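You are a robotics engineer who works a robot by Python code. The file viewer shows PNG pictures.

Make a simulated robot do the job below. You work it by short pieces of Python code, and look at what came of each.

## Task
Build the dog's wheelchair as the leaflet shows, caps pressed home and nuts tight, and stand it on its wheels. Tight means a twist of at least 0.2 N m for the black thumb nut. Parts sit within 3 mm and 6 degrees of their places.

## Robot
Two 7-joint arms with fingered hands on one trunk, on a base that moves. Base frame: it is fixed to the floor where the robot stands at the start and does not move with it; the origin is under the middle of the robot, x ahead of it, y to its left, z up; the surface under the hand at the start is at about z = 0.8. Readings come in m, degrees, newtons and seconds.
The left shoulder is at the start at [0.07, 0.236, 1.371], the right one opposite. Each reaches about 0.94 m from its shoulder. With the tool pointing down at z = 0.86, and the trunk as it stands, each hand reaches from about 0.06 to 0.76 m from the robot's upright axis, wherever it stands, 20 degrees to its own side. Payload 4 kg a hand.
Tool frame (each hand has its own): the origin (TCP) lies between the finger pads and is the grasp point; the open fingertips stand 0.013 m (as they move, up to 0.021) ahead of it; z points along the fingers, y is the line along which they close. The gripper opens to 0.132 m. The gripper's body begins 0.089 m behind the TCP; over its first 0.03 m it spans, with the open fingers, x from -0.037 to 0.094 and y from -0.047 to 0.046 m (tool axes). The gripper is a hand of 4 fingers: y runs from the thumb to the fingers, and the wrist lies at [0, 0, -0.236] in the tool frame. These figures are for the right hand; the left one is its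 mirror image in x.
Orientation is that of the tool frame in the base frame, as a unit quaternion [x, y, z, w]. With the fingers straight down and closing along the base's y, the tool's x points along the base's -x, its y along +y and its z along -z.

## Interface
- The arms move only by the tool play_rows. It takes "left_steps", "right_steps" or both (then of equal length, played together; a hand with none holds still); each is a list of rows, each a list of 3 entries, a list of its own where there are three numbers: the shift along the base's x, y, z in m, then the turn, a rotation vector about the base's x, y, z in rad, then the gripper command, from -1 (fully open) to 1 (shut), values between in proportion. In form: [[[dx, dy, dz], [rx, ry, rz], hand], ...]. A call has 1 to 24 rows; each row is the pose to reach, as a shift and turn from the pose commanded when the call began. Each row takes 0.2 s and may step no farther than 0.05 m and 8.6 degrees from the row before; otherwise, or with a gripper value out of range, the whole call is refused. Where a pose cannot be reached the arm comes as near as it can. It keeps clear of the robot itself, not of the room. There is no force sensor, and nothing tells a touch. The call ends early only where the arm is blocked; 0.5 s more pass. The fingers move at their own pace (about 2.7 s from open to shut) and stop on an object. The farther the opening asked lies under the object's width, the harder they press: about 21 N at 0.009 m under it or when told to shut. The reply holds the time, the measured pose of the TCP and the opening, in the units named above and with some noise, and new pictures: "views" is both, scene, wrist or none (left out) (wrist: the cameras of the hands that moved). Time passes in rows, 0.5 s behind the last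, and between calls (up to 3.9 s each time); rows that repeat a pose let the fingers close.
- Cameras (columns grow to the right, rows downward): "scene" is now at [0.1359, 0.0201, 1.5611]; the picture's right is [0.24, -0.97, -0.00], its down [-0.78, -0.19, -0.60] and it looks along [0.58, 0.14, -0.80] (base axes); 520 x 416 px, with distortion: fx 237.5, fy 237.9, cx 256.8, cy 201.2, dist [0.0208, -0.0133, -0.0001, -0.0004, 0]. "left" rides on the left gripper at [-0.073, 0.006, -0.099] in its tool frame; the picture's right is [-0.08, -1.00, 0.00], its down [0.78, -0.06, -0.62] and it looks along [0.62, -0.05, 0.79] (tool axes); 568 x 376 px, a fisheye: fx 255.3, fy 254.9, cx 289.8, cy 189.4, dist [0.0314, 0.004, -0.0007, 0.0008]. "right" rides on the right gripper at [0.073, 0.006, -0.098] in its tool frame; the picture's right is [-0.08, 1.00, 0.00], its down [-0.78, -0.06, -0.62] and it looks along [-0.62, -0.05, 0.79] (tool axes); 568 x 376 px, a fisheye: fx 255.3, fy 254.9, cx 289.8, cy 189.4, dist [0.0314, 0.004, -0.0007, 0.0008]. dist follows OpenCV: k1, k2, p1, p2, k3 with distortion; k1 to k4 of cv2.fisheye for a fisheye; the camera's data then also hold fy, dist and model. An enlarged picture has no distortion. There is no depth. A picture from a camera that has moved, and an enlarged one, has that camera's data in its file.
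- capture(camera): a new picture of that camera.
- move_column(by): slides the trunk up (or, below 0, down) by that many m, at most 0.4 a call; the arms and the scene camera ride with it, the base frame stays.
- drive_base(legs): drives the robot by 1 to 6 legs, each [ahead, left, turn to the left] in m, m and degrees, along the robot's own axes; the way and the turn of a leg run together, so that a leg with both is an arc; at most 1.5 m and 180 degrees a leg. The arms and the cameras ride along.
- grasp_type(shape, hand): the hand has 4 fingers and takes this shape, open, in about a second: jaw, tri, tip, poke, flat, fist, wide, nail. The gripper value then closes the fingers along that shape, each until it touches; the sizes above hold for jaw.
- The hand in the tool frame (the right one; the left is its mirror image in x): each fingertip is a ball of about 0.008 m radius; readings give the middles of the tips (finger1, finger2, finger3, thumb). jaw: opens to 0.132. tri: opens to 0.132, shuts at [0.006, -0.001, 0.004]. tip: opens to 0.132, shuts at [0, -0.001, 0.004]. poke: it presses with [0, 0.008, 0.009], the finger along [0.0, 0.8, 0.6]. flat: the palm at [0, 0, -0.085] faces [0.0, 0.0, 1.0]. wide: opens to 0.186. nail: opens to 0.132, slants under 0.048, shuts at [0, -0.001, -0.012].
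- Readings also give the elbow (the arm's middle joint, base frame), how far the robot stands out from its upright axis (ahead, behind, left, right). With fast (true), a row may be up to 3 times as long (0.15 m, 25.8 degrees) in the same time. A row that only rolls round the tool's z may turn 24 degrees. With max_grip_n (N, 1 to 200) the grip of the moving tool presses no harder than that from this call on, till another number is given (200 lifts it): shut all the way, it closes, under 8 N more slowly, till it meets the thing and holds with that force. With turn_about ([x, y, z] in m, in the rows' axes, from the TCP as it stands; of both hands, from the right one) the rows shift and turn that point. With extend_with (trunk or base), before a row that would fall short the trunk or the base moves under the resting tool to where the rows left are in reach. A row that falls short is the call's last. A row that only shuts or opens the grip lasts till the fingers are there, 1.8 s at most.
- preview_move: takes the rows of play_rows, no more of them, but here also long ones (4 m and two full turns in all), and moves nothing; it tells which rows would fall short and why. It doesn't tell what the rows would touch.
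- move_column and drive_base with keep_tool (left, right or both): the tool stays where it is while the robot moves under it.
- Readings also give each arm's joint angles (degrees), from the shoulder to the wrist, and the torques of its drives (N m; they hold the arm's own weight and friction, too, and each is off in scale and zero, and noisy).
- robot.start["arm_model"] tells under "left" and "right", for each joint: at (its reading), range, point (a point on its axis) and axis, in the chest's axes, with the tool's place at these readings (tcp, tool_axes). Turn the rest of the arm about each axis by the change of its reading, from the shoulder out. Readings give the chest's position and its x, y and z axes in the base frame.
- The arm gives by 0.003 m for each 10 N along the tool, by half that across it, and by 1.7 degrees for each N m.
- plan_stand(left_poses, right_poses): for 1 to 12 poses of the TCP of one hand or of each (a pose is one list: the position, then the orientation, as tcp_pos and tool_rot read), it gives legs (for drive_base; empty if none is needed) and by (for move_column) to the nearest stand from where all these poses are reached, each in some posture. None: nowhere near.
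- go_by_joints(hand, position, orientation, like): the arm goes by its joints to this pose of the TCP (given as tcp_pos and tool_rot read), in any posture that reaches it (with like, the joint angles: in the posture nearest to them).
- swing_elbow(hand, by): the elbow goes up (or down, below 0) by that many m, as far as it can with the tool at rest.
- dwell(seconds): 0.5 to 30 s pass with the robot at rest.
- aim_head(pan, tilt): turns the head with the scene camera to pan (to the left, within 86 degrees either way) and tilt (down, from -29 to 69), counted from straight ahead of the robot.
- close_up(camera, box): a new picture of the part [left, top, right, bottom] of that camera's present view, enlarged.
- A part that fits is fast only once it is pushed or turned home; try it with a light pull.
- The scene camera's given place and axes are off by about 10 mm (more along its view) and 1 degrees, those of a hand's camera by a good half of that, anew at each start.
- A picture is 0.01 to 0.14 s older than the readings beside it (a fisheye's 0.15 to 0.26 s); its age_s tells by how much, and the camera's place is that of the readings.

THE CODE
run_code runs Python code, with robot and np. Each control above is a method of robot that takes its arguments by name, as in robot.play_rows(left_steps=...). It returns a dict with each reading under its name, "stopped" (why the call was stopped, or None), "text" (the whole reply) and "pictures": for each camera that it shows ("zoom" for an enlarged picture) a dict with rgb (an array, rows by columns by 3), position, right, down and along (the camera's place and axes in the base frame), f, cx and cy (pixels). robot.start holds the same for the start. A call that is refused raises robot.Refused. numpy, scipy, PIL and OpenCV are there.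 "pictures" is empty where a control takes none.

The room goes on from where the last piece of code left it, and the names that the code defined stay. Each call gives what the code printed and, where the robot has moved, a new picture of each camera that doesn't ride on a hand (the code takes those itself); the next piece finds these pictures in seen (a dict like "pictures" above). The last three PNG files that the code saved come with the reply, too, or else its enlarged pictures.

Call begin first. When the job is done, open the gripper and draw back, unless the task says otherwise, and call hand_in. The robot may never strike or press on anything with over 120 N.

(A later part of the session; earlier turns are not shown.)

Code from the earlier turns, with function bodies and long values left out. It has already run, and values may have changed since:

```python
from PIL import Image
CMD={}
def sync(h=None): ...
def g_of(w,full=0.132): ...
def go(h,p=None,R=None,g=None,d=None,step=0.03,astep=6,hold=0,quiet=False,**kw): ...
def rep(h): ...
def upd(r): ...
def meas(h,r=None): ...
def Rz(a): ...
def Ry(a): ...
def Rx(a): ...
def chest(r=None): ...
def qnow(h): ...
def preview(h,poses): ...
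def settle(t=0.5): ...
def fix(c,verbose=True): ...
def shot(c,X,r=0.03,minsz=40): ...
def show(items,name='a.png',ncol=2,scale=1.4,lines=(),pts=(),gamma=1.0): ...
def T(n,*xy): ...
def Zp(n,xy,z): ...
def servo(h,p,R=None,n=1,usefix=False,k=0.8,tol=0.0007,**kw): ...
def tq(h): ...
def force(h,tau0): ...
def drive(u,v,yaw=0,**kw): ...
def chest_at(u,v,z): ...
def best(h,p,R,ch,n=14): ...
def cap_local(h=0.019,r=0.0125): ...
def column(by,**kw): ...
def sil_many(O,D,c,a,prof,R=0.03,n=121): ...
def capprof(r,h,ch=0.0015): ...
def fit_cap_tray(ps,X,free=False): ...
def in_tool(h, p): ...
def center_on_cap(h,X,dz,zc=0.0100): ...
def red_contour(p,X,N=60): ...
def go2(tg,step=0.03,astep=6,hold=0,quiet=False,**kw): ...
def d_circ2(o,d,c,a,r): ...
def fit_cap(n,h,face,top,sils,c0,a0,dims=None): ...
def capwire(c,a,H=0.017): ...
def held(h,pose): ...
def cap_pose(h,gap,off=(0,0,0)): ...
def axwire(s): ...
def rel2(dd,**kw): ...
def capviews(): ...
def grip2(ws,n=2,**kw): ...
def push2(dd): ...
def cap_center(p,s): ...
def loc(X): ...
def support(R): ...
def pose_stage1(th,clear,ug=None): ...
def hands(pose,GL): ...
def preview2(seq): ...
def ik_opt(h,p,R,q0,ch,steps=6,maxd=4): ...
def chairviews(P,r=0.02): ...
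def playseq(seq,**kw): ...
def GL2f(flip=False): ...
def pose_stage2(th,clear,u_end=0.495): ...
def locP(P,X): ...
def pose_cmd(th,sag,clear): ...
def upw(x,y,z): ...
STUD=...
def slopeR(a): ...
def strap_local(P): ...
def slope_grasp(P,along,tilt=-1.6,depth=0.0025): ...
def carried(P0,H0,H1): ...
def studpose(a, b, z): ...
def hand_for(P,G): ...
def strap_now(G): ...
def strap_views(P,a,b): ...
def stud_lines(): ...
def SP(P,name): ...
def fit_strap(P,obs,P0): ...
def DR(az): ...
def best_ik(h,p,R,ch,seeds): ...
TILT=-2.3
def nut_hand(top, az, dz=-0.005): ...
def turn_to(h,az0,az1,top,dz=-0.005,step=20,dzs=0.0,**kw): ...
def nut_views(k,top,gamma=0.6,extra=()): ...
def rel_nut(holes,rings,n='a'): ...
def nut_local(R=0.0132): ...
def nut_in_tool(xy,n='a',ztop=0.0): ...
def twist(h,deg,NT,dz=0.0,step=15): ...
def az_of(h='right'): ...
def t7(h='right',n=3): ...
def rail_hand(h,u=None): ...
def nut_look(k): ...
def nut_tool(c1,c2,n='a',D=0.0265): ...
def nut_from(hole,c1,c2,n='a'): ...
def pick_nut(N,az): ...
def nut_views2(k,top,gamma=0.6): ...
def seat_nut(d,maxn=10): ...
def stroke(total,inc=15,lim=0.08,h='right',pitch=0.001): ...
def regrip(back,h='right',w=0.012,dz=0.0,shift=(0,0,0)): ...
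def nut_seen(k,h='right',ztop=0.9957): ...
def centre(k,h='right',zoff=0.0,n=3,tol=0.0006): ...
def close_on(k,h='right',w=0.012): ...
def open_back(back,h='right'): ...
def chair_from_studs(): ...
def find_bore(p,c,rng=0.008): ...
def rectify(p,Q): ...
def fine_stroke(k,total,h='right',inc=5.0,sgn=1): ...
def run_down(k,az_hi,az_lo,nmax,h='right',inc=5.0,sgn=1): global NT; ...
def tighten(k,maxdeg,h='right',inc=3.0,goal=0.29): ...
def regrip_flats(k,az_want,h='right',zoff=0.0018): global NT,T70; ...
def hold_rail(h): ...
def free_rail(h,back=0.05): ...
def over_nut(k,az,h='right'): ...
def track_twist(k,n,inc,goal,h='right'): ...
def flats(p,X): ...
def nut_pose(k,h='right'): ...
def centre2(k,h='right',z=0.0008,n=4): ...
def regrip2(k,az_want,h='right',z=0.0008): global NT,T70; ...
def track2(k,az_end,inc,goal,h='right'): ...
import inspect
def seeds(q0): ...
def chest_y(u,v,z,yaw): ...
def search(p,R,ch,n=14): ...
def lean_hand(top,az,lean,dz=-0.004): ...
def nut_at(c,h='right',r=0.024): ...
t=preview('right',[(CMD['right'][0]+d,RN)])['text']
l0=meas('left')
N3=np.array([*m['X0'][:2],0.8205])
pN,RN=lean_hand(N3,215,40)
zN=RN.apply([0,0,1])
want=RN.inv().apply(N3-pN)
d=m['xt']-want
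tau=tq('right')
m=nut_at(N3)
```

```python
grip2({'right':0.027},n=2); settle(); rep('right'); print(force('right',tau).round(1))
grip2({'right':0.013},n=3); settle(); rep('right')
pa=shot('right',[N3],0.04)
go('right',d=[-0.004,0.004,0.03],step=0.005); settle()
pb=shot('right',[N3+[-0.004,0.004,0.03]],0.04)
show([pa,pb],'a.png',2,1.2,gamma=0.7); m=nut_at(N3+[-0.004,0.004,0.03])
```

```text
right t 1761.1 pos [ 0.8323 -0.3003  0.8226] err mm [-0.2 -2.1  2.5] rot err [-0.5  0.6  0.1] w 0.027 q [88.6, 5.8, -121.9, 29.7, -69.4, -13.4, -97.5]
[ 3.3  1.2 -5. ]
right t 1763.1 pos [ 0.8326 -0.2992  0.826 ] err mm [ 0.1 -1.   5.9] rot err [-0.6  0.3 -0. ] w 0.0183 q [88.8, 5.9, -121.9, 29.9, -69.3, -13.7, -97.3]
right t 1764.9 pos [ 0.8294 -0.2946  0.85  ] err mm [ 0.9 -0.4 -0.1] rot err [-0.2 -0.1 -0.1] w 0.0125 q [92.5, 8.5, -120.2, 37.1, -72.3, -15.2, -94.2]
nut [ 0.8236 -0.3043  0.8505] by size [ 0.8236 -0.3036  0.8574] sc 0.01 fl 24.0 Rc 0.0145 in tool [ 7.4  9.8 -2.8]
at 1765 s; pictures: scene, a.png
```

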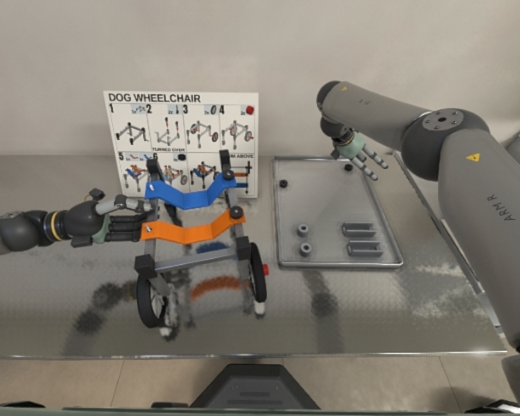

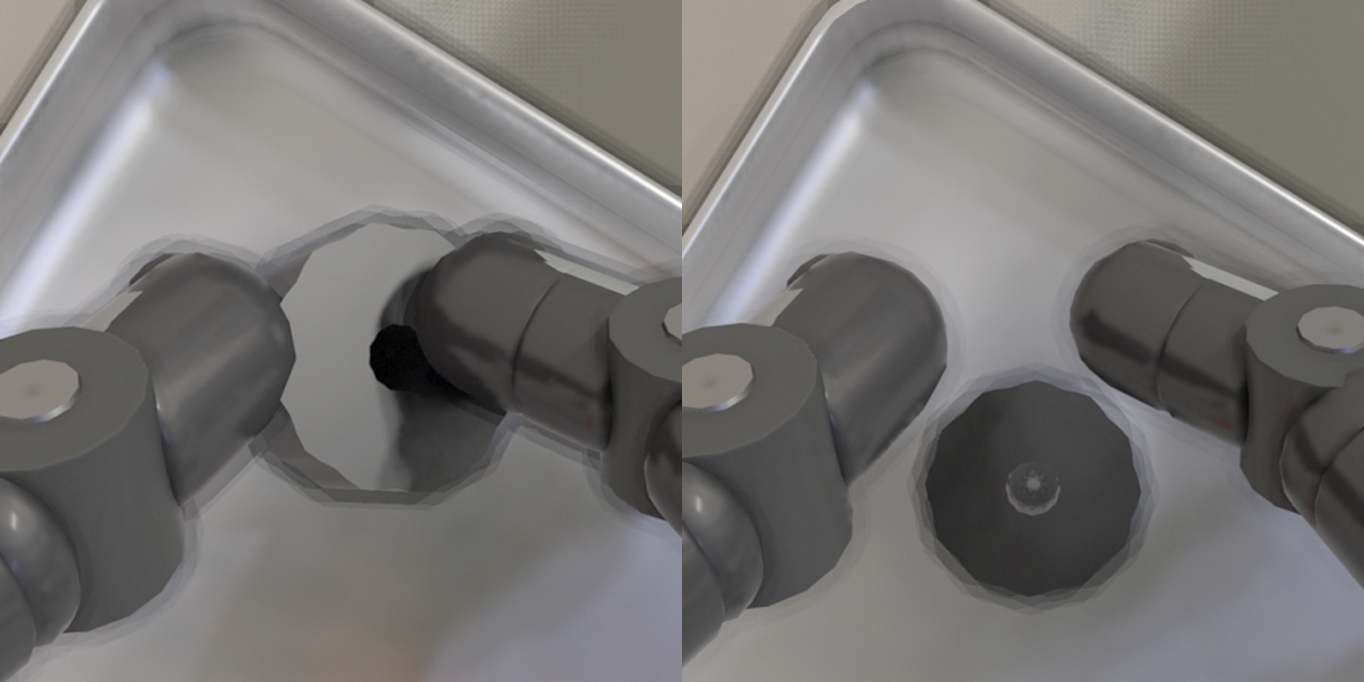

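```python
m=nut_at(N3); N3=np.array([*m['X0'][:2],0.8205])
def caps_tip(w=0.0245):
    C=[((0,w,0.005),(0,w+0.0165,-0.014),0.0085),((0,w+0.0165,-0.014),(0,w+0.028,-0.045),0.0105),
       ((0,-w,0.004),(0,-w-0.0175,-0.02),0.009),((0,-w-0.0175,-0.02),(0,-w-0.03,-0.05),0.0115)]
    for x in (0.023,-0.023): C.append(((x,0.103,-0.012),(x,0.032,-0.085),0.0095))
    return C
def clear(p,R,walls):
    out=[]
    for a,b,r in caps_tip():
        P=p+R.apply(np.linspace(a,b,30)); d=[]
        for ax,lo,hi in walls:
            dd=np.maximum(np.maximum(lo-P[:,ax],P[:,ax]-hi),0); d.append(np.hypot(dd,np.maximum(P[:,2]-0.828,0)).min()-r)
        inside=(P[:,0]<0.87)&(P[:,1]>-0.33); d.append(np.where(inside,P[:,2]-0.805,P[:,2]-0.797).min()-r)
        out.append(min(d))
    return np.array(out)*1000
walls=[(0,0.867,0.8705),(1,-0.3295,-0.3265)]
for lean in (15,25,35,40):
    for az in (190,198,204,210,215,220,225,230,235):
        c=clear(*lean_hand(N3,az,lean),walls); print(lean,az,c.round(1),'min',c.min().round(1))
```

```text
nut [ 0.8304 -0.2955  0.8205] by size [ 0.8305 -0.2956  0.8173] sc 0.01 fl 7.0 Rc 0.01342 in tool [-20.1  -2.2  25.8]
15 190 [ 3.5 19.3 -6.3 -1.   5.1 16.1] min -6.3
15 198 [ 3.5 14.  -4.9 -1.  11.1 15.1] min -4.9
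15 204 [ 3.5 10.1 -3.4 -1.  18.4  4.2] min -3.4
15 210 [ 3.5  6.5 -1.5 -0.7 25.1 -5.8] min -5.8
15 215 [ 3.5  3.8  0.3  0.1 29.8 -5.4] min -5.4
15 220 [ 2.4  1.4  2.   1.5 33.7  0.8] min 0.8
15 225 [-0.  -0.5  2.   3.5 36.   6.5] min -0.5
15 230 [-2.2 -1.9  2.   5.9 36.  11.7] min -2.2
15 235 [-4.1 -2.5  2.   8.6 36.  16.3] min -4.1
25 190 [ 3.5 19.4 -6.5 -2.5  7.8 11.4] min -6.5
25 198 [ 3.5 16.4 -4.7 -2.5 10.8 11.4] min -4.7
25 204 [ 3.5 12.3 -2.9 -2.3 17.   5.1] min -2.9
25 210 [ 3.5  8.4 -0.7 -1.4 23.2 -5.8] min -5.8
25 215 [ 3.5  5.4  1.4  0.2 27.6 -9.5] min -9.5
25 220 [ 3.5  2.6  2.   2.3 31.5 -4. ] min -4.0
25 225 [ 1.2  0.1  2.   4.8 34.8  1.3] min 0.1
25 230 [-1.2 -1.9  2.   7.7 37.7  6. ] min -1.9
25 235 [-3.3 -3.2  2.  10.9 38.8 10.4] min -3.3
35 190 [ 3.6 17.8 -7.  -4.6 10.2  6.5] min -7.0
35 198 [ 3.6 17.8 -4.9 -4.6 10.8  6.5] min -4.9
35 204 [ 3.6 14.3 -2.7 -3.9 15.6  5.5] min -3.9
35 210 [ 3.6 10.2 -0.1 -2.  21.2 -5.4] min -5.4
35 215 [ 3.6  6.9  1.9  0.3 25.2 -9.5] min -9.5
35 220 [ 3.6  3.7  1.9  3.1 28.7 -8.7] min -8.7
35 225 [ 2.4  0.8  1.9  6.2 31.9 -4.4] min -4.4
35 230 [-0.3 -1.8  1.9  9.5 34.7 -0.1] min -1.8
35 235 [-2.7 -3.9  1.9 13.1 37.2  3.8] min -3.9
40 190 [ 3.6 16.8 -7.4 -5.9 11.5  4. ] min -7.4
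40 198 [ 3.6 16.8 -5.1 -5.9 11.   4. ] min -5.9
40 204 [ 3.6 15.3 -2.7 -4.7 14.8  4. ] min -4.7
40 210 [ 3.6 11.   0.1 -2.2 20.  -5.6] min -5.6
40 215 [ 3.6  7.6  1.9  0.5 23.8 -9.5] min -9.5
40 220 [ 3.6  4.3  1.9  3.6 27.2 -9.5] min -9.5
40 225 [ 2.9  1.2  1.9  6.9 30.3 -7.5] min -7.5
40 230 [ 0.1 -1.7  1.9 10.4 33.  -3.6] min -3.6
40 235 [-2.5 -4.1  1.9 14.1 35.4  0.2] min -4.1
at 1765 s; pictures: 3534_zoom.png
```

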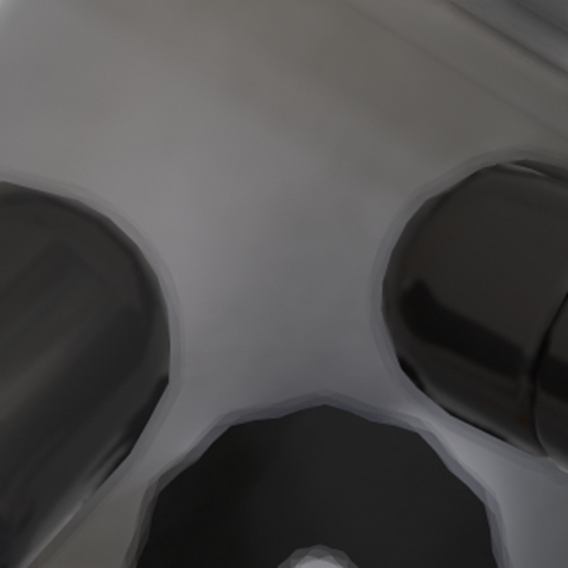

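```python
c=Zp('a',(1033,489),0.8205); print(c)
m=nut_at(c); N3=np.array([*m['X0'][:2],0.8205])
for lean in (20,25,30):
    for az in (180,187,194,200,210,220,225,230,235,245):
        c=clear(*lean_hand(N3,az,lean),walls); p,R=lean_hand(N3,az,lean); q,e=best_ik('right',p,R,chest(),[qnow('right')]); print(lean,az,c.round(1),'min',c.min().round(1),round(e,4),q.round(0))
```

```text
[ 0.8191 -0.2837  0.8205]
nut [ 0.8192 -0.2836  0.8205] by size [ 0.8192 -0.2836  0.8197] sc 0.31 fl 14.5 Rc 0.01363 in tool [-31.1   0.3  13.5]
20 180 [ 3.5 20.   1.1 -0.5 21.8 13.8] min -0.5 0.062 [  86.   -4. -146.    8.  -77.   38.  -72.]
20 187 [ 3.5 20.   2.   0.1 12.2 13.8] min 0.1 0.0621 [  87.   -3. -146.   10.  -75.   39.  -76.]
20 194 [ 3.5 20.   2.   1.3  6.7 13.8] min 1.3 0.0528 [  87.   -3. -146.   10.  -73.   38.  -81.]
20 200 [ 3.5 20.   2.   2.7  7.  13.8] min 2.0 0.0398 [  87.   -3. -146.   11.  -71.   36.  -86.]
20 210 [ 3.5 18.7  2.   6.3 15.3  5.7] min 2.0 0.0178 [  87.   -2. -146.   10.  -68.   34.  -96.]
20 220 [ 3.5 12.6  2.  11.  24.3 -9.2] min -9.2 0.0006 [  90.    1. -146.   18.  -63.   32. -100.]
20 225 [ 3.5  9.8  2.  13.8 27.9 -4. ] min -4.0 0.0 [  91.    5. -134.   22.  -65.   21. -109.]
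20 230 [ 3.5  7.3  2.  16.9 30.9  1. ] min 1.0 0.0 [  92.    9. -125.   28.  -66.   12. -115.]
20 235 [ 3.5  5.   2.  20.1 33.4  5.6] min 2.0 0.0 [  93.   13. -122.   34.  -65.    9. -119.]
20 245 [ 3.2  1.3  2.  21.3 37.2 13.8] min 1.3 0.0 [  94.   18. -120.   42.  -62.    6. -127.]
25 180 [ 3.5 19.4  0.6 -1.2 24.3 11.4] min -1.2 0.1074 [  96.   -0. -146.   32.  -69.   38.  -54.]
25 187 [ 3.5 19.4  1.7 -0.4 14.5 11.4] min -0.4 0.0733 [  87.   -5. -146.   11.  -77.   36.  -75.]
25 194 [ 3.5 19.4  2.   1.   8.4 11.4] min 1.0 0.0537 [  87.   -4. -146.   12.  -74.   33.  -80.]
25 200 [ 3.5 19.4  2.   2.7  7.9 11.4] min 2.0 0.0312 [  85.   -5. -146.    8.  -73.   30.  -87.]
25 210 [ 3.5 19.4  2.   6.7 14.8  6.1] min 2.0 0.0093 [  85.   -4. -146.    7.  -69.   29.  -96.]
25 220 [ 3.5 13.5  2.  11.9 23.6 -9.5] min -9.5 0.0 [  91.    6. -127.   26.  -68.    8. -104.]
25 225 [ 3.5 10.6  2.  14.9 27.1 -6.5] min -6.5 0.0 [  92.   11. -121.   34.  -68.    2. -108.]
25 230 [ 3.5  7.9  2.  18.1 30.1 -1.6] min -1.6 0.0 [  93.   15. -118.   40.  -66.   -2. -112.]
25 235 [ 3.5  5.4  2.  20.5 32.6  3. ] min 2.0 0.0 [  94.   18. -118.   45.  -64.   -2. -114.]
25 245 [ 3.3  1.4  2.  20.5 36.6 10.9] min 1.4 0.0 [  94.   23. -114.   52.  -61.   -5. -124.]
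30 180 [ 3.6 18.7  0.1 -2.1 26.7  8.9] min -2.1 0.1033 [  87.   -7. -146.   12.  -81.   35.  -68.]
30 187 [ 3.6 18.7  1.3 -1.  16.9  8.9] min -1.0 0.0707 [  86.   -6. -146.   11.  -79.   30.  -74.]
30 194 [ 3.6 18.7  1.9  0.7 10.2  8.9] min 0.7 0.0478 [  85.   -6. -146.   10.  -76.   27.  -80.]
30 200 [ 3.6 18.7  1.9  2.7  8.9  8.9] min 1.9 0.0267 [  84.   -6. -146.    8.  -74.   25.  -87.]
30 210 [ 3.6 18.7  1.9  7.1 14.3  6.4] min 1.9 0.0018 [  87.   -3. -146.   16.  -68.   22.  -90.]
30 220 [ 3.6 14.3  1.9 12.7 22.7 -9.5] min -9.5 0.0 [  91.   10. -121.   36.  -69.   -4. -101.]
30 225 [ 3.6 11.3  1.9 15.9 26.1 -8. ] min -8.0 0.0 [  92.   14. -118.   43.  -67.   -8. -104.]
30 230 [ 3.6  8.5  1.9 19.2 29.1 -4.2] min -4.2 0.0 [  93.   18. -116.   48.  -65.  -11. -108.]
30 235 [ 3.6  5.9  1.9 19.5 31.7  0.1] min 0.1 0.0 [  93.   21. -114.   52.  -64.  -13. -113.]
30 245 [ 3.5  1.5  1.9 19.5 35.8  7.8] min 1.5 0.0 [  93.   27. -112.   59.  -59.  -14. -122.]
at 1765 s; pictures: 3535_zoom.png
```

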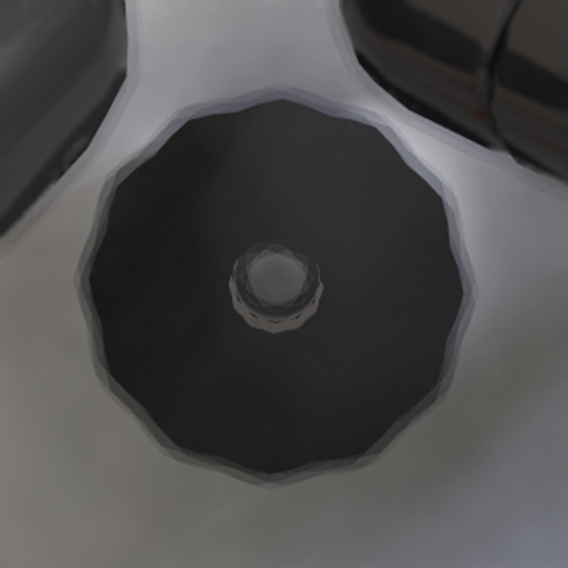

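```python
go('right',d=[-0.005,0.005,0.02],g=g_of(0.034),step=0.01,quiet=True)
pN,RN=lean_hand(N3,234,20); zN=RN.apply([0,0,1])
go('right',pN-0.045*zN,RN,step=0.01,quiet=True); grip2({'right':0.034},n=1)
servo('right',pN-0.016*zN,RN,n=1,step=0.008); settle()
m=nut_at(N3); want=RN.inv().apply(N3-pN); d=m['xt']-want; print(d)
if m['sc']>0.15 and np.hypot(*d[:2])<0.003 and 0.012<d[2]<0.02:
    tau=tq('right'); r=go('right',d=RN.apply(d),step=0.004); settle(); print(force('right',tau).round(1))
    m=nut_at(N3); print('want',(want*1000).round(1),'have',(m['p']['tool'][1].inv().apply(m['X0']-m['p']['tool'][0])*1000).round(1))
show([shot('right',[N3],0.05)],'a.png',1,1.3,gamma=0.8)
```

```text
right servo [ 0.814  -0.2789  0.8357] err [ 0.4  1.5 -0.3] [ 0.01 -0.18 -0.2 ] q [  94.5   16.2 -116.2   39.9  -68.8    2.9 -117.6]
nut [ 0.8195 -0.2823  0.8205] by size [ 0.8195 -0.2823  0.8201] sc 0.33 fl 14.5 Rc 0.01366 in tool [ 1.3  0.5 16.8]
[-0.      0.0003  0.016 ]
right t 1773.7 pos [ 0.8181 -0.2826  0.8213] err mm [0.2 0.2 0.6] rot err [-0.1  0.3 -0.1] w 0.0334 q [92.4, 14.0, -117.6, 34.3, -67.6, 5.1, -119.8]
[-1.  -0.8 -1.1]
nut [ 0.8191 -0.2833  0.8205] by size [ 0.8192 -0.2834  0.8209] sc 0.36 fl 14.5 Rc 0.01375 in tool [ 0.8 -0.2  1.2]
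want [1.4 0.2 0.7] have [ 0.5 -0.2  1.6]
at 1774 s; pictures: scene, a.png
```

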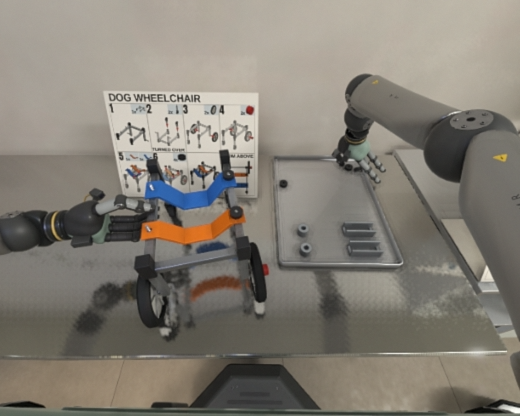

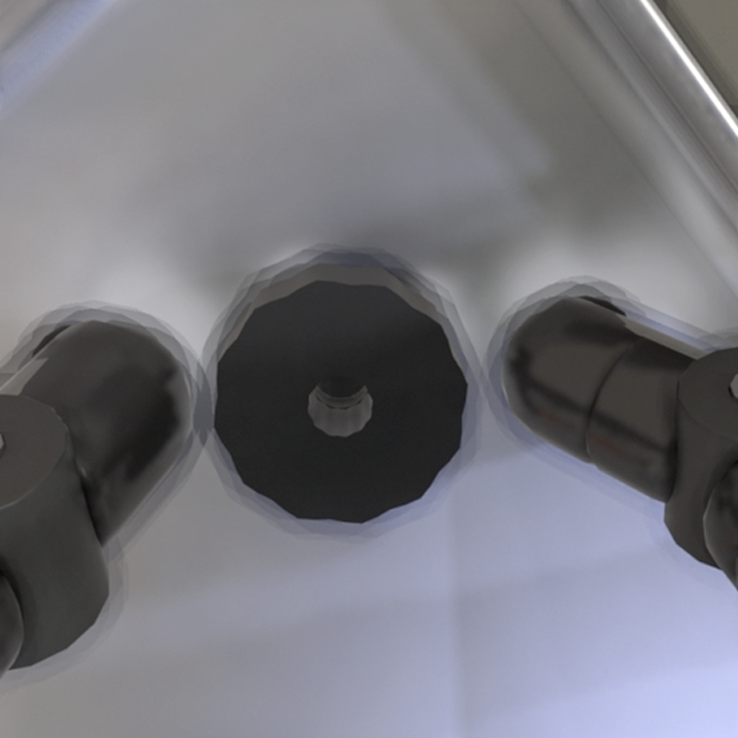

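```python
go('right',d=RN.apply([-0.0006,-0.0003,0.0007]),quiet=True)
grip2({'right':0.028},n=2); grip2({'right':0.015},n=3); settle(); rep('right')
pa=shot('right',[N3],0.035)
go('right',d=[-0.004,0.004,0.035],step=0.005); settle()
pb=shot('right',[N3+[-0.004,0.004,0.035]],0.035)
show([pa,pb],'a.png',2,1.2,gamma=0.7); m=nut_at(N3+[-0.004,0.004,0.035])
```

```text
right t 1777.7 pos [ 0.8162 -0.2848  0.8211] err mm [-1.6 -2.4  1.3] rot err [-0.3  0.5 -0.1] w 0.0203 q [92.4, 13.8, -117.8, 34.0, -67.8, 5.3, -120.1]
right t 1779.9 pos [ 0.8141 -0.2782  0.855 ] err mm [0.3 0.2 0.2] rot err [-0.   0.5 -0.2] w 0.0203 q [96.2, 15.7, -116.2, 39.1, -71.0, 4.2, -118.6]
nut [ 0.815  -0.2805  0.8555] by size [ 0.8146 -0.2801  0.8536] sc 0.42 fl 16.0 Rc 0.01348 in tool [0.5 0.5 2.4]
at 1780 s; pictures: scene, a.png
```

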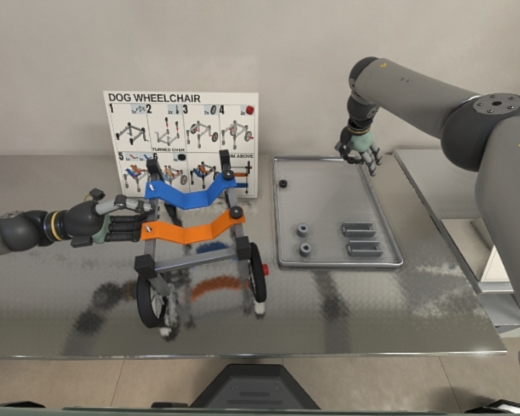

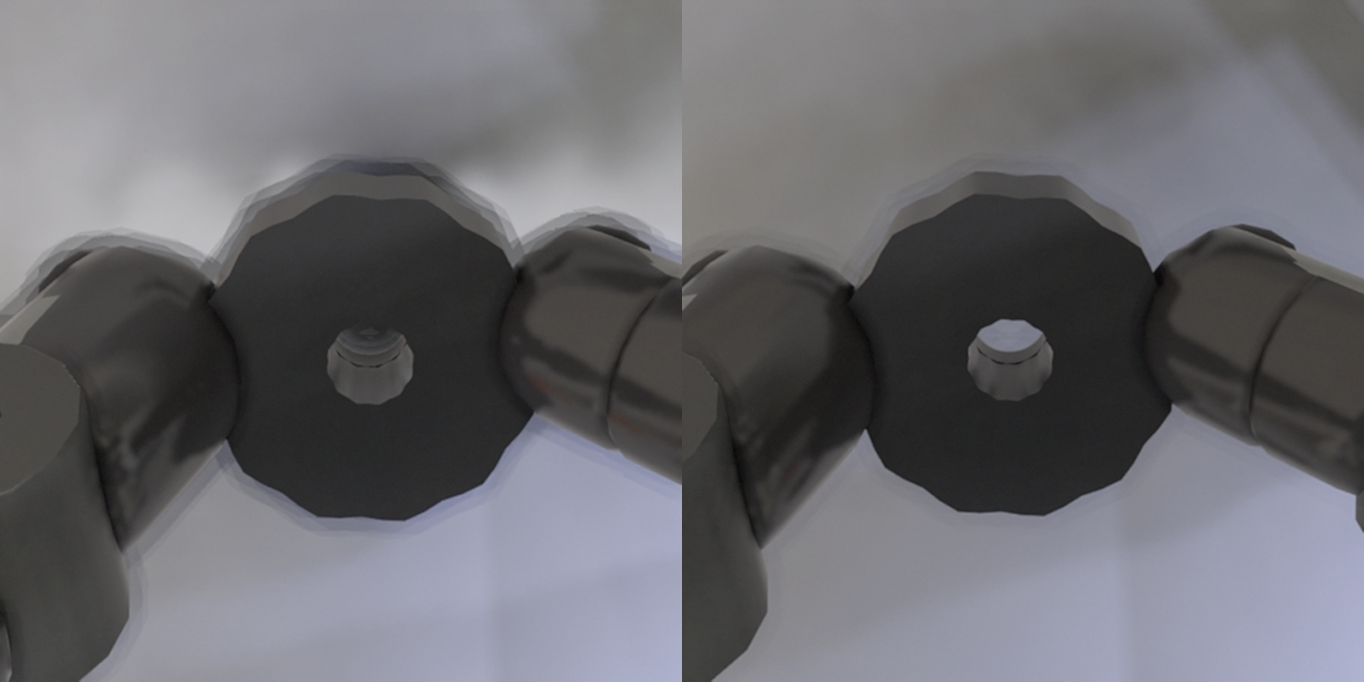

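```python
sync('right'); Rl=CMD['right'][1]
go('right',[0.74,-0.20,0.96],Rz(25)*Rl,step=0.025,quiet=True)
go('right',[0.60,-0.12,1.02],Rz(50)*Rl,step=0.025)
sync('left'); free_rail('left',0.06); rep('left')
column(0.09); rep('right'); rep('left')
r=upd(robot.aim_head(pan=45,tilt=45)); Image.fromarray(r['pictures']['scene']['rgb']).resize((1040,832)).save('a.png')
r=upd(robot.aim_head(pan=0,tilt=50))
```

```text
right t 1785.0 pos [ 0.5982 -0.1199  1.019 ] err mm [-1.8  0.1 -1. ] rot err [ 0.1 -0.1 -0.2] w 0.0203 q [128.8, 36.5, -112.2, 115.3, -71.5, 9.5, -116.5]
left t 1789.1 pos [0.4802 0.3193 0.9704] err mm [ 0.9  1.6 -0.3] rot err [-0.   0.1  0.3] w 0.0403 q [80.6, 95.9, -110.5, 112.2, 3.9, 59.7, -116.3]
column None [0.0514 0.0388 1.2561] [-0.736, 0.204]
right t 1791.3 pos [ 0.5981 -0.1188  1.1092] err mm [0. 0. 0.] rot err [0. 0. 0.] w 0.0204 q [128.9, 36.6, -112.3, 115.3, -71.5, 9.6, -116.6]
left t 1791.3 pos [0.4791 0.3192 1.0622] err mm [0. 0. 0.] rot err [0. 0. 0.] w 0.0403 q [84.4, 96.0, -114.1, 112.1, 3.2, 59.7, -116.9]
at 1794 s; pictures: scene, a.png
```

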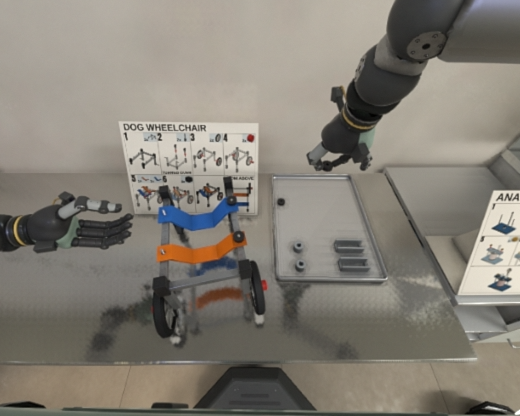

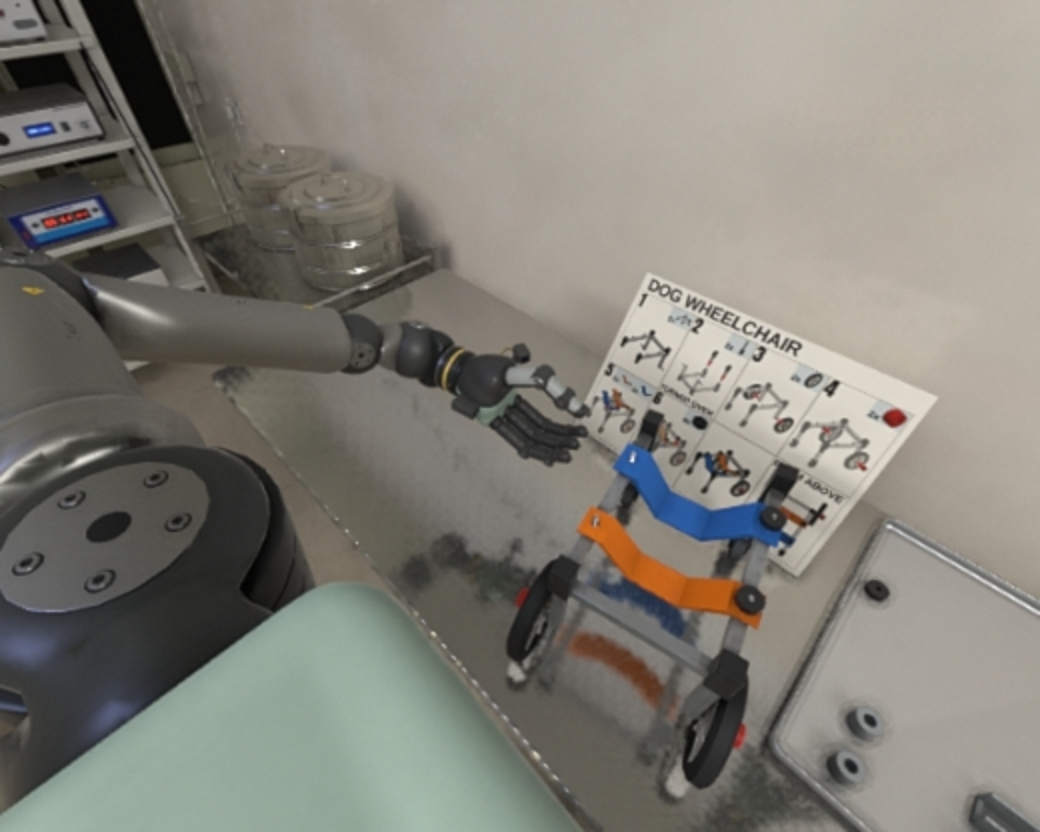

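```python
drive(0.045,0.22,keep_tool='left'); rep('left'); rep('right')
fix('scene'); fix('left')
pics=[shot('scene',[STUD['Lf'],STUD['Lr']],0.03),shot('left',[STUD['Lf'],STUD['Lr']],0.03),shot('scene',[STUD['Rf'],STUD['Rr']],0.03)]
show(pics,'a.png',2,1.3,lines=stud_lines(),gamma=0.8)
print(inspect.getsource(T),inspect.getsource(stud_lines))
```

```text
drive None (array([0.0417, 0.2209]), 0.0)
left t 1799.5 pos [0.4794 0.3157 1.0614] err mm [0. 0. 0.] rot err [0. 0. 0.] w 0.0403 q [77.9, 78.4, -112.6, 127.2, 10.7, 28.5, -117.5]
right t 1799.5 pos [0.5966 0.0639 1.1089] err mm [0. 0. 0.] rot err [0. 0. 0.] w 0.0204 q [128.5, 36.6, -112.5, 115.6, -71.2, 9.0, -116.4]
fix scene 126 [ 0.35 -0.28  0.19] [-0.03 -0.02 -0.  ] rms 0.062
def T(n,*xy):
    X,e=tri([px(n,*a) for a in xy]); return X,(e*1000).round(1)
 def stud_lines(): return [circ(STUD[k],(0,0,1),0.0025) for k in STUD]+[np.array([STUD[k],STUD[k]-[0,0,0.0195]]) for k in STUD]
at 1799 s; pictures: scene, a.png
```

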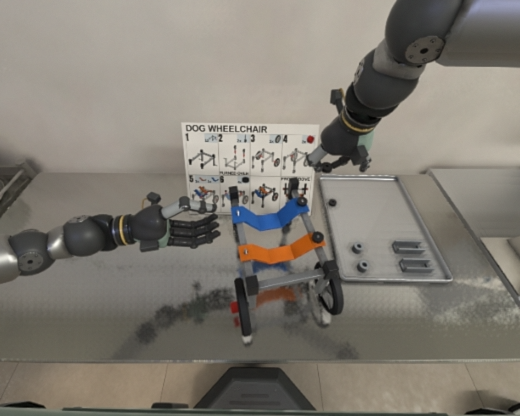

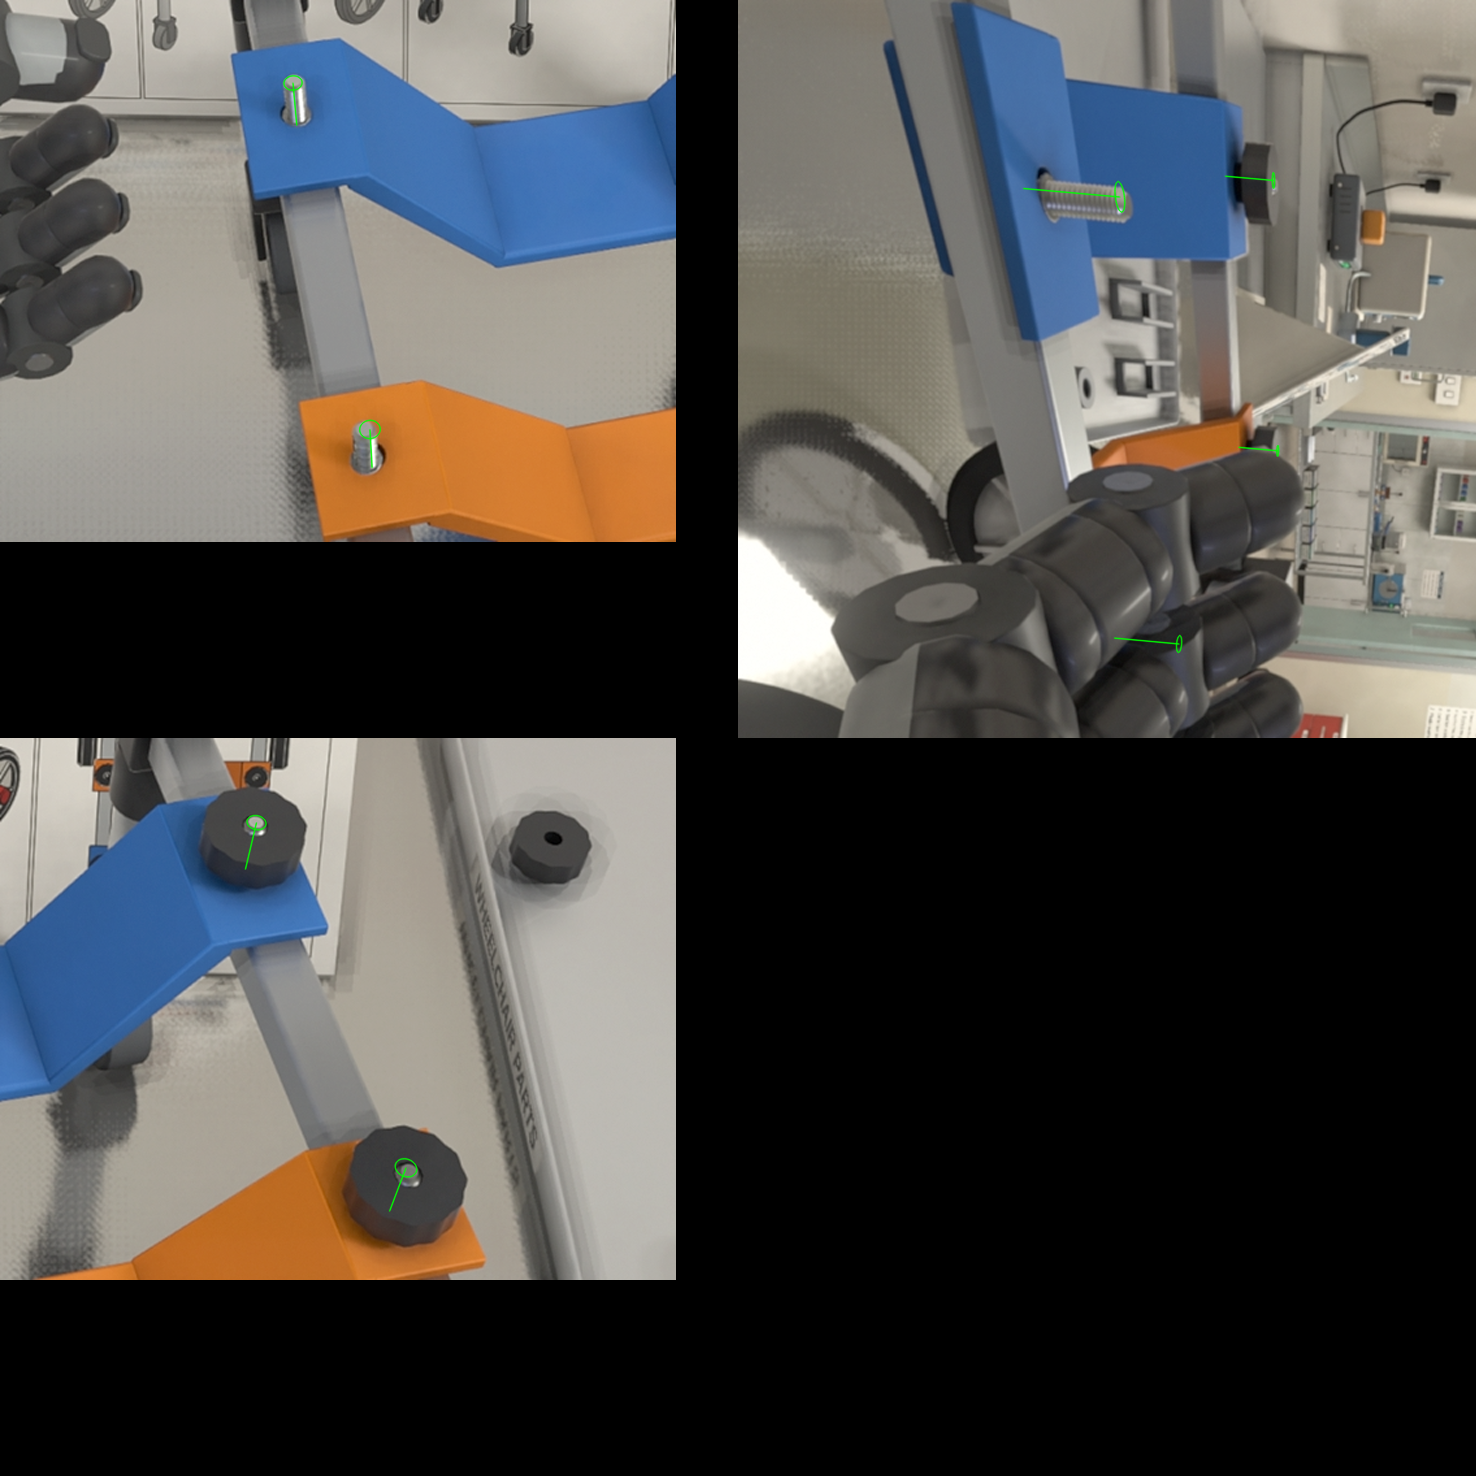

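```python
for k,xy in (('Lf',(293,82)),('Lr',(365,430)),('Rf',(255,823)),('Rr',(408,1171))):
    STUD[k]=Zp('a',xy,0.9964); print(k,STUD[k])
UP,YAW=chair_from_studs(); print(YAW)
p,R=rail_hand('left'); go('left',p-0.06*R.apply([0,0,1]),R,step=0.02); hold_rail('left')
def lean_top(top,az,lean,xt):
    R=DR(az)*Rx(TILT)*Ry(lean); return np.array(top)-R.apply(xt),R
XT=np.array([0.0007,0.0003,0.0018])
top=STUD['Lf']+[0,0,0.05]; p,R=lean_top(top,284,20,XT)
print(preview('right',[(p+[0,0,0.05],R),(p,R),(p-[0,0,0.05],R)])['text'][:300])
```

```text
Lf [0.5503 0.2693 0.9964]
Lr [0.4429 0.2446 0.9964]
Rf [0.588  0.1031 0.9964]
Rr [0.4806 0.079  0.9964]
12.808905209069858
left t 1800.9 pos [0.48   0.3185 0.9711] err mm [ 0.8 -0.5 -1. ] rot err [ 0.  -0.  -0.4] w 0.0403 q [67.2, 70.3, -115.1, 115.8, 18.3, 33.7, -123.8]
left servo [0.4926 0.2607 0.9689] err [0.6 0.2 0. ] [0.04 0.1  0.26] q [  66.9   62.  -114.7  115.6   20.2   25.2 -123. ]
left holds 0.0113 [ 0.7 -0.9 -3.3]
every row is in reach
right fingertips at the last pose, as now bent (base frame): [[0.808, 0.304, 1.005], [0.788, 0.364, 0.993], [0.765, 0.304, 0.988], [0.789, 0.402, 0.993]]
at 1808 s; pictures: scene
```

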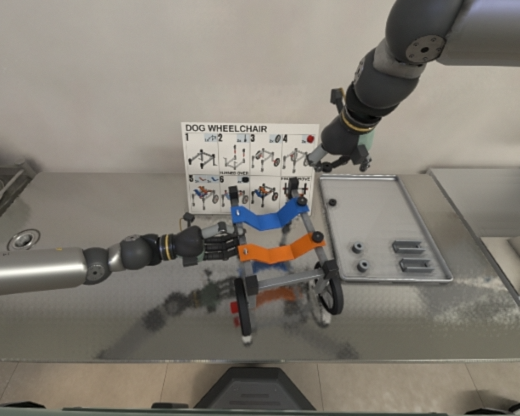

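```python
top=STUD['Lf']+[0,0,0.022]; p,R=lean_top(top,272,20,XT)
go('right',p+[0,0,0.07],R,step=0.025); go('right',p+[0,0,0.02],R,step=0.015,quiet=True); servo('right',p,R,n=1,step=0.007)
pics=nut_views('Lf',top)
```

```text
right t 1810.6 pos [0.5474 0.2687 1.0901] err mm [-1.6 -0.9  0.3] rot err [ 0.2 -0.3  0. ] w 0.0204 q [128.9, 1.1, -108.9, 105.0, -68.8, 13.4, -79.4]
right servo [0.549  0.2696 1.0198] err [-1.6 -0.1 -0.3] [0.12 0.28 0.06] q [ 121.7   -1.  -113.2  105.5  -65.7    5.6  -77.4]
at 1814 s; pictures: scene, a.png, b.png
```

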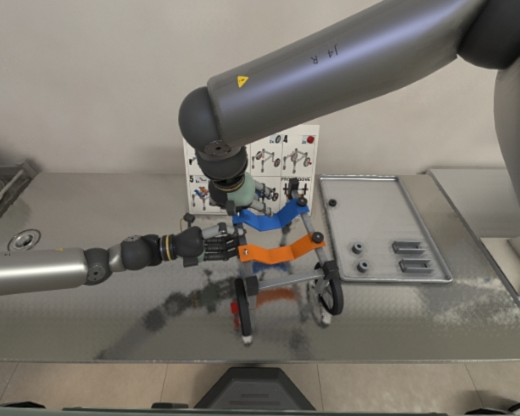

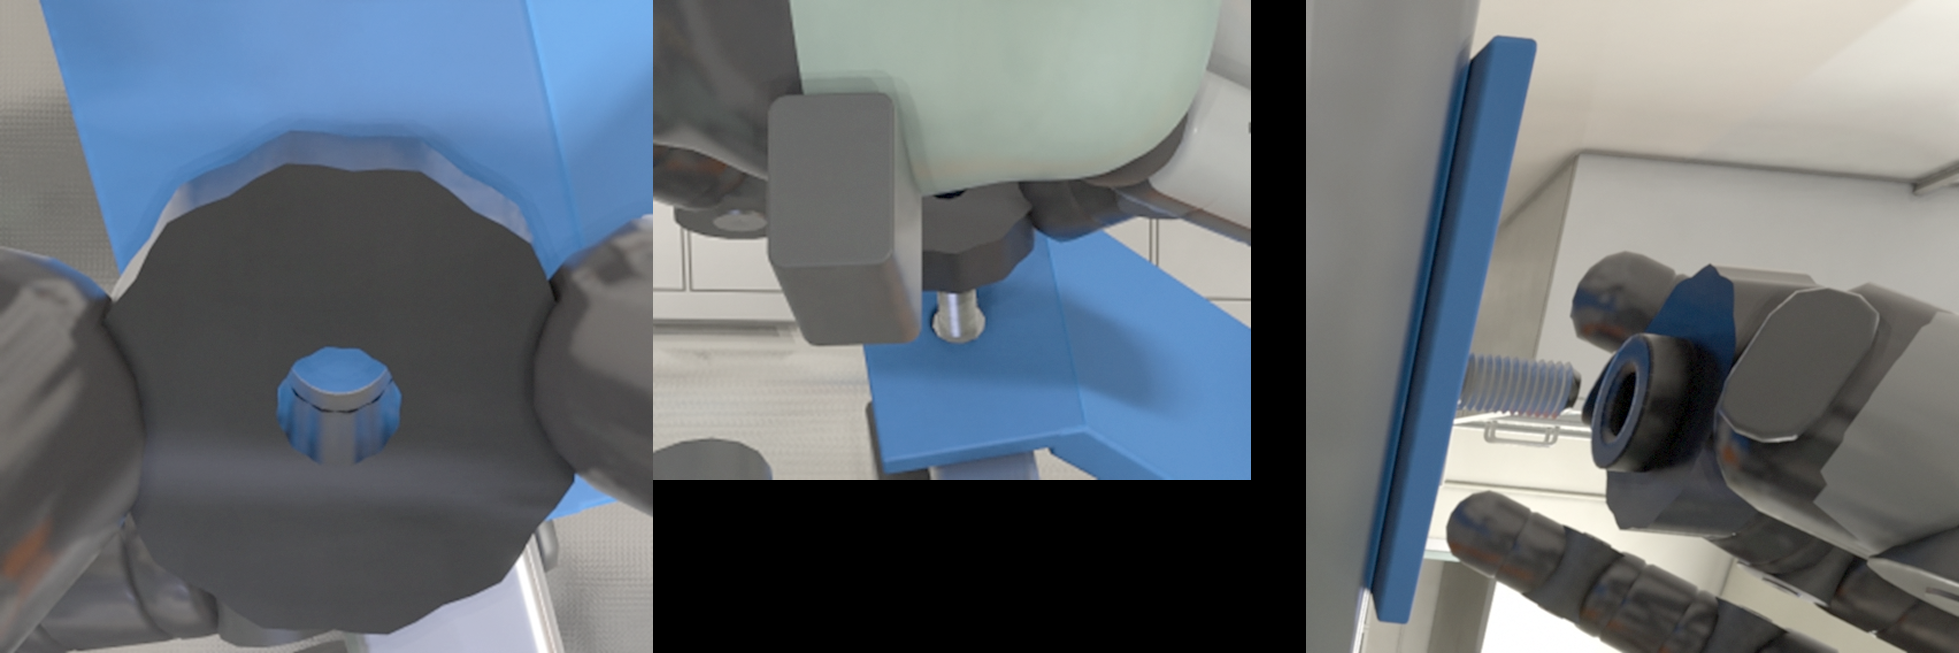

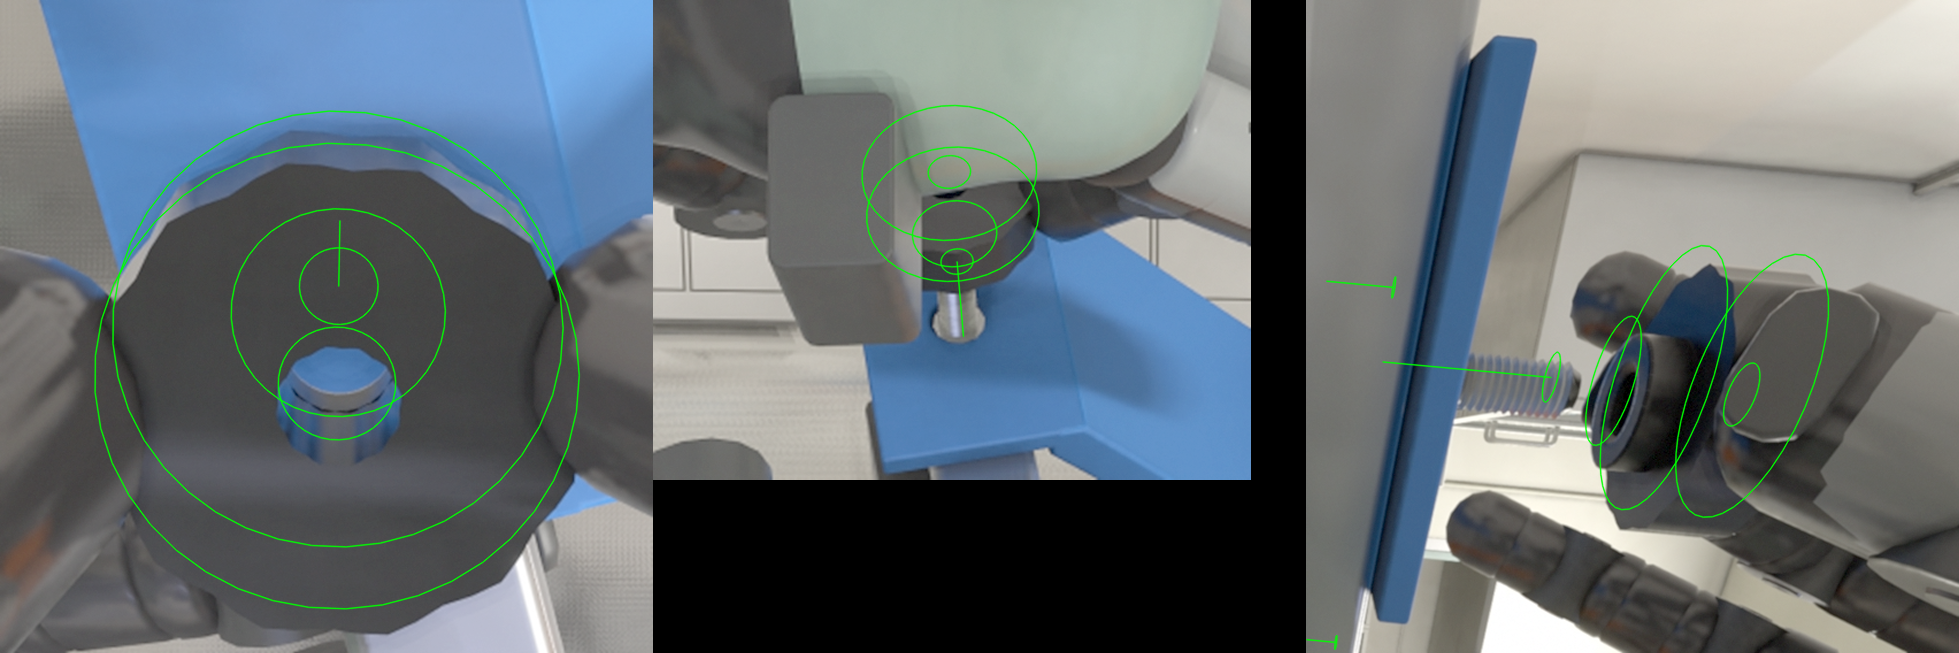

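```python
go('right',d=[0.0015,-0.0002,-0.0025],quiet=True); settle()
top=top-[0,0,0.0025]; pics=nut_views('Lf',top)
```

```text
at 1816 s; pictures: scene, a.png, b.png
```

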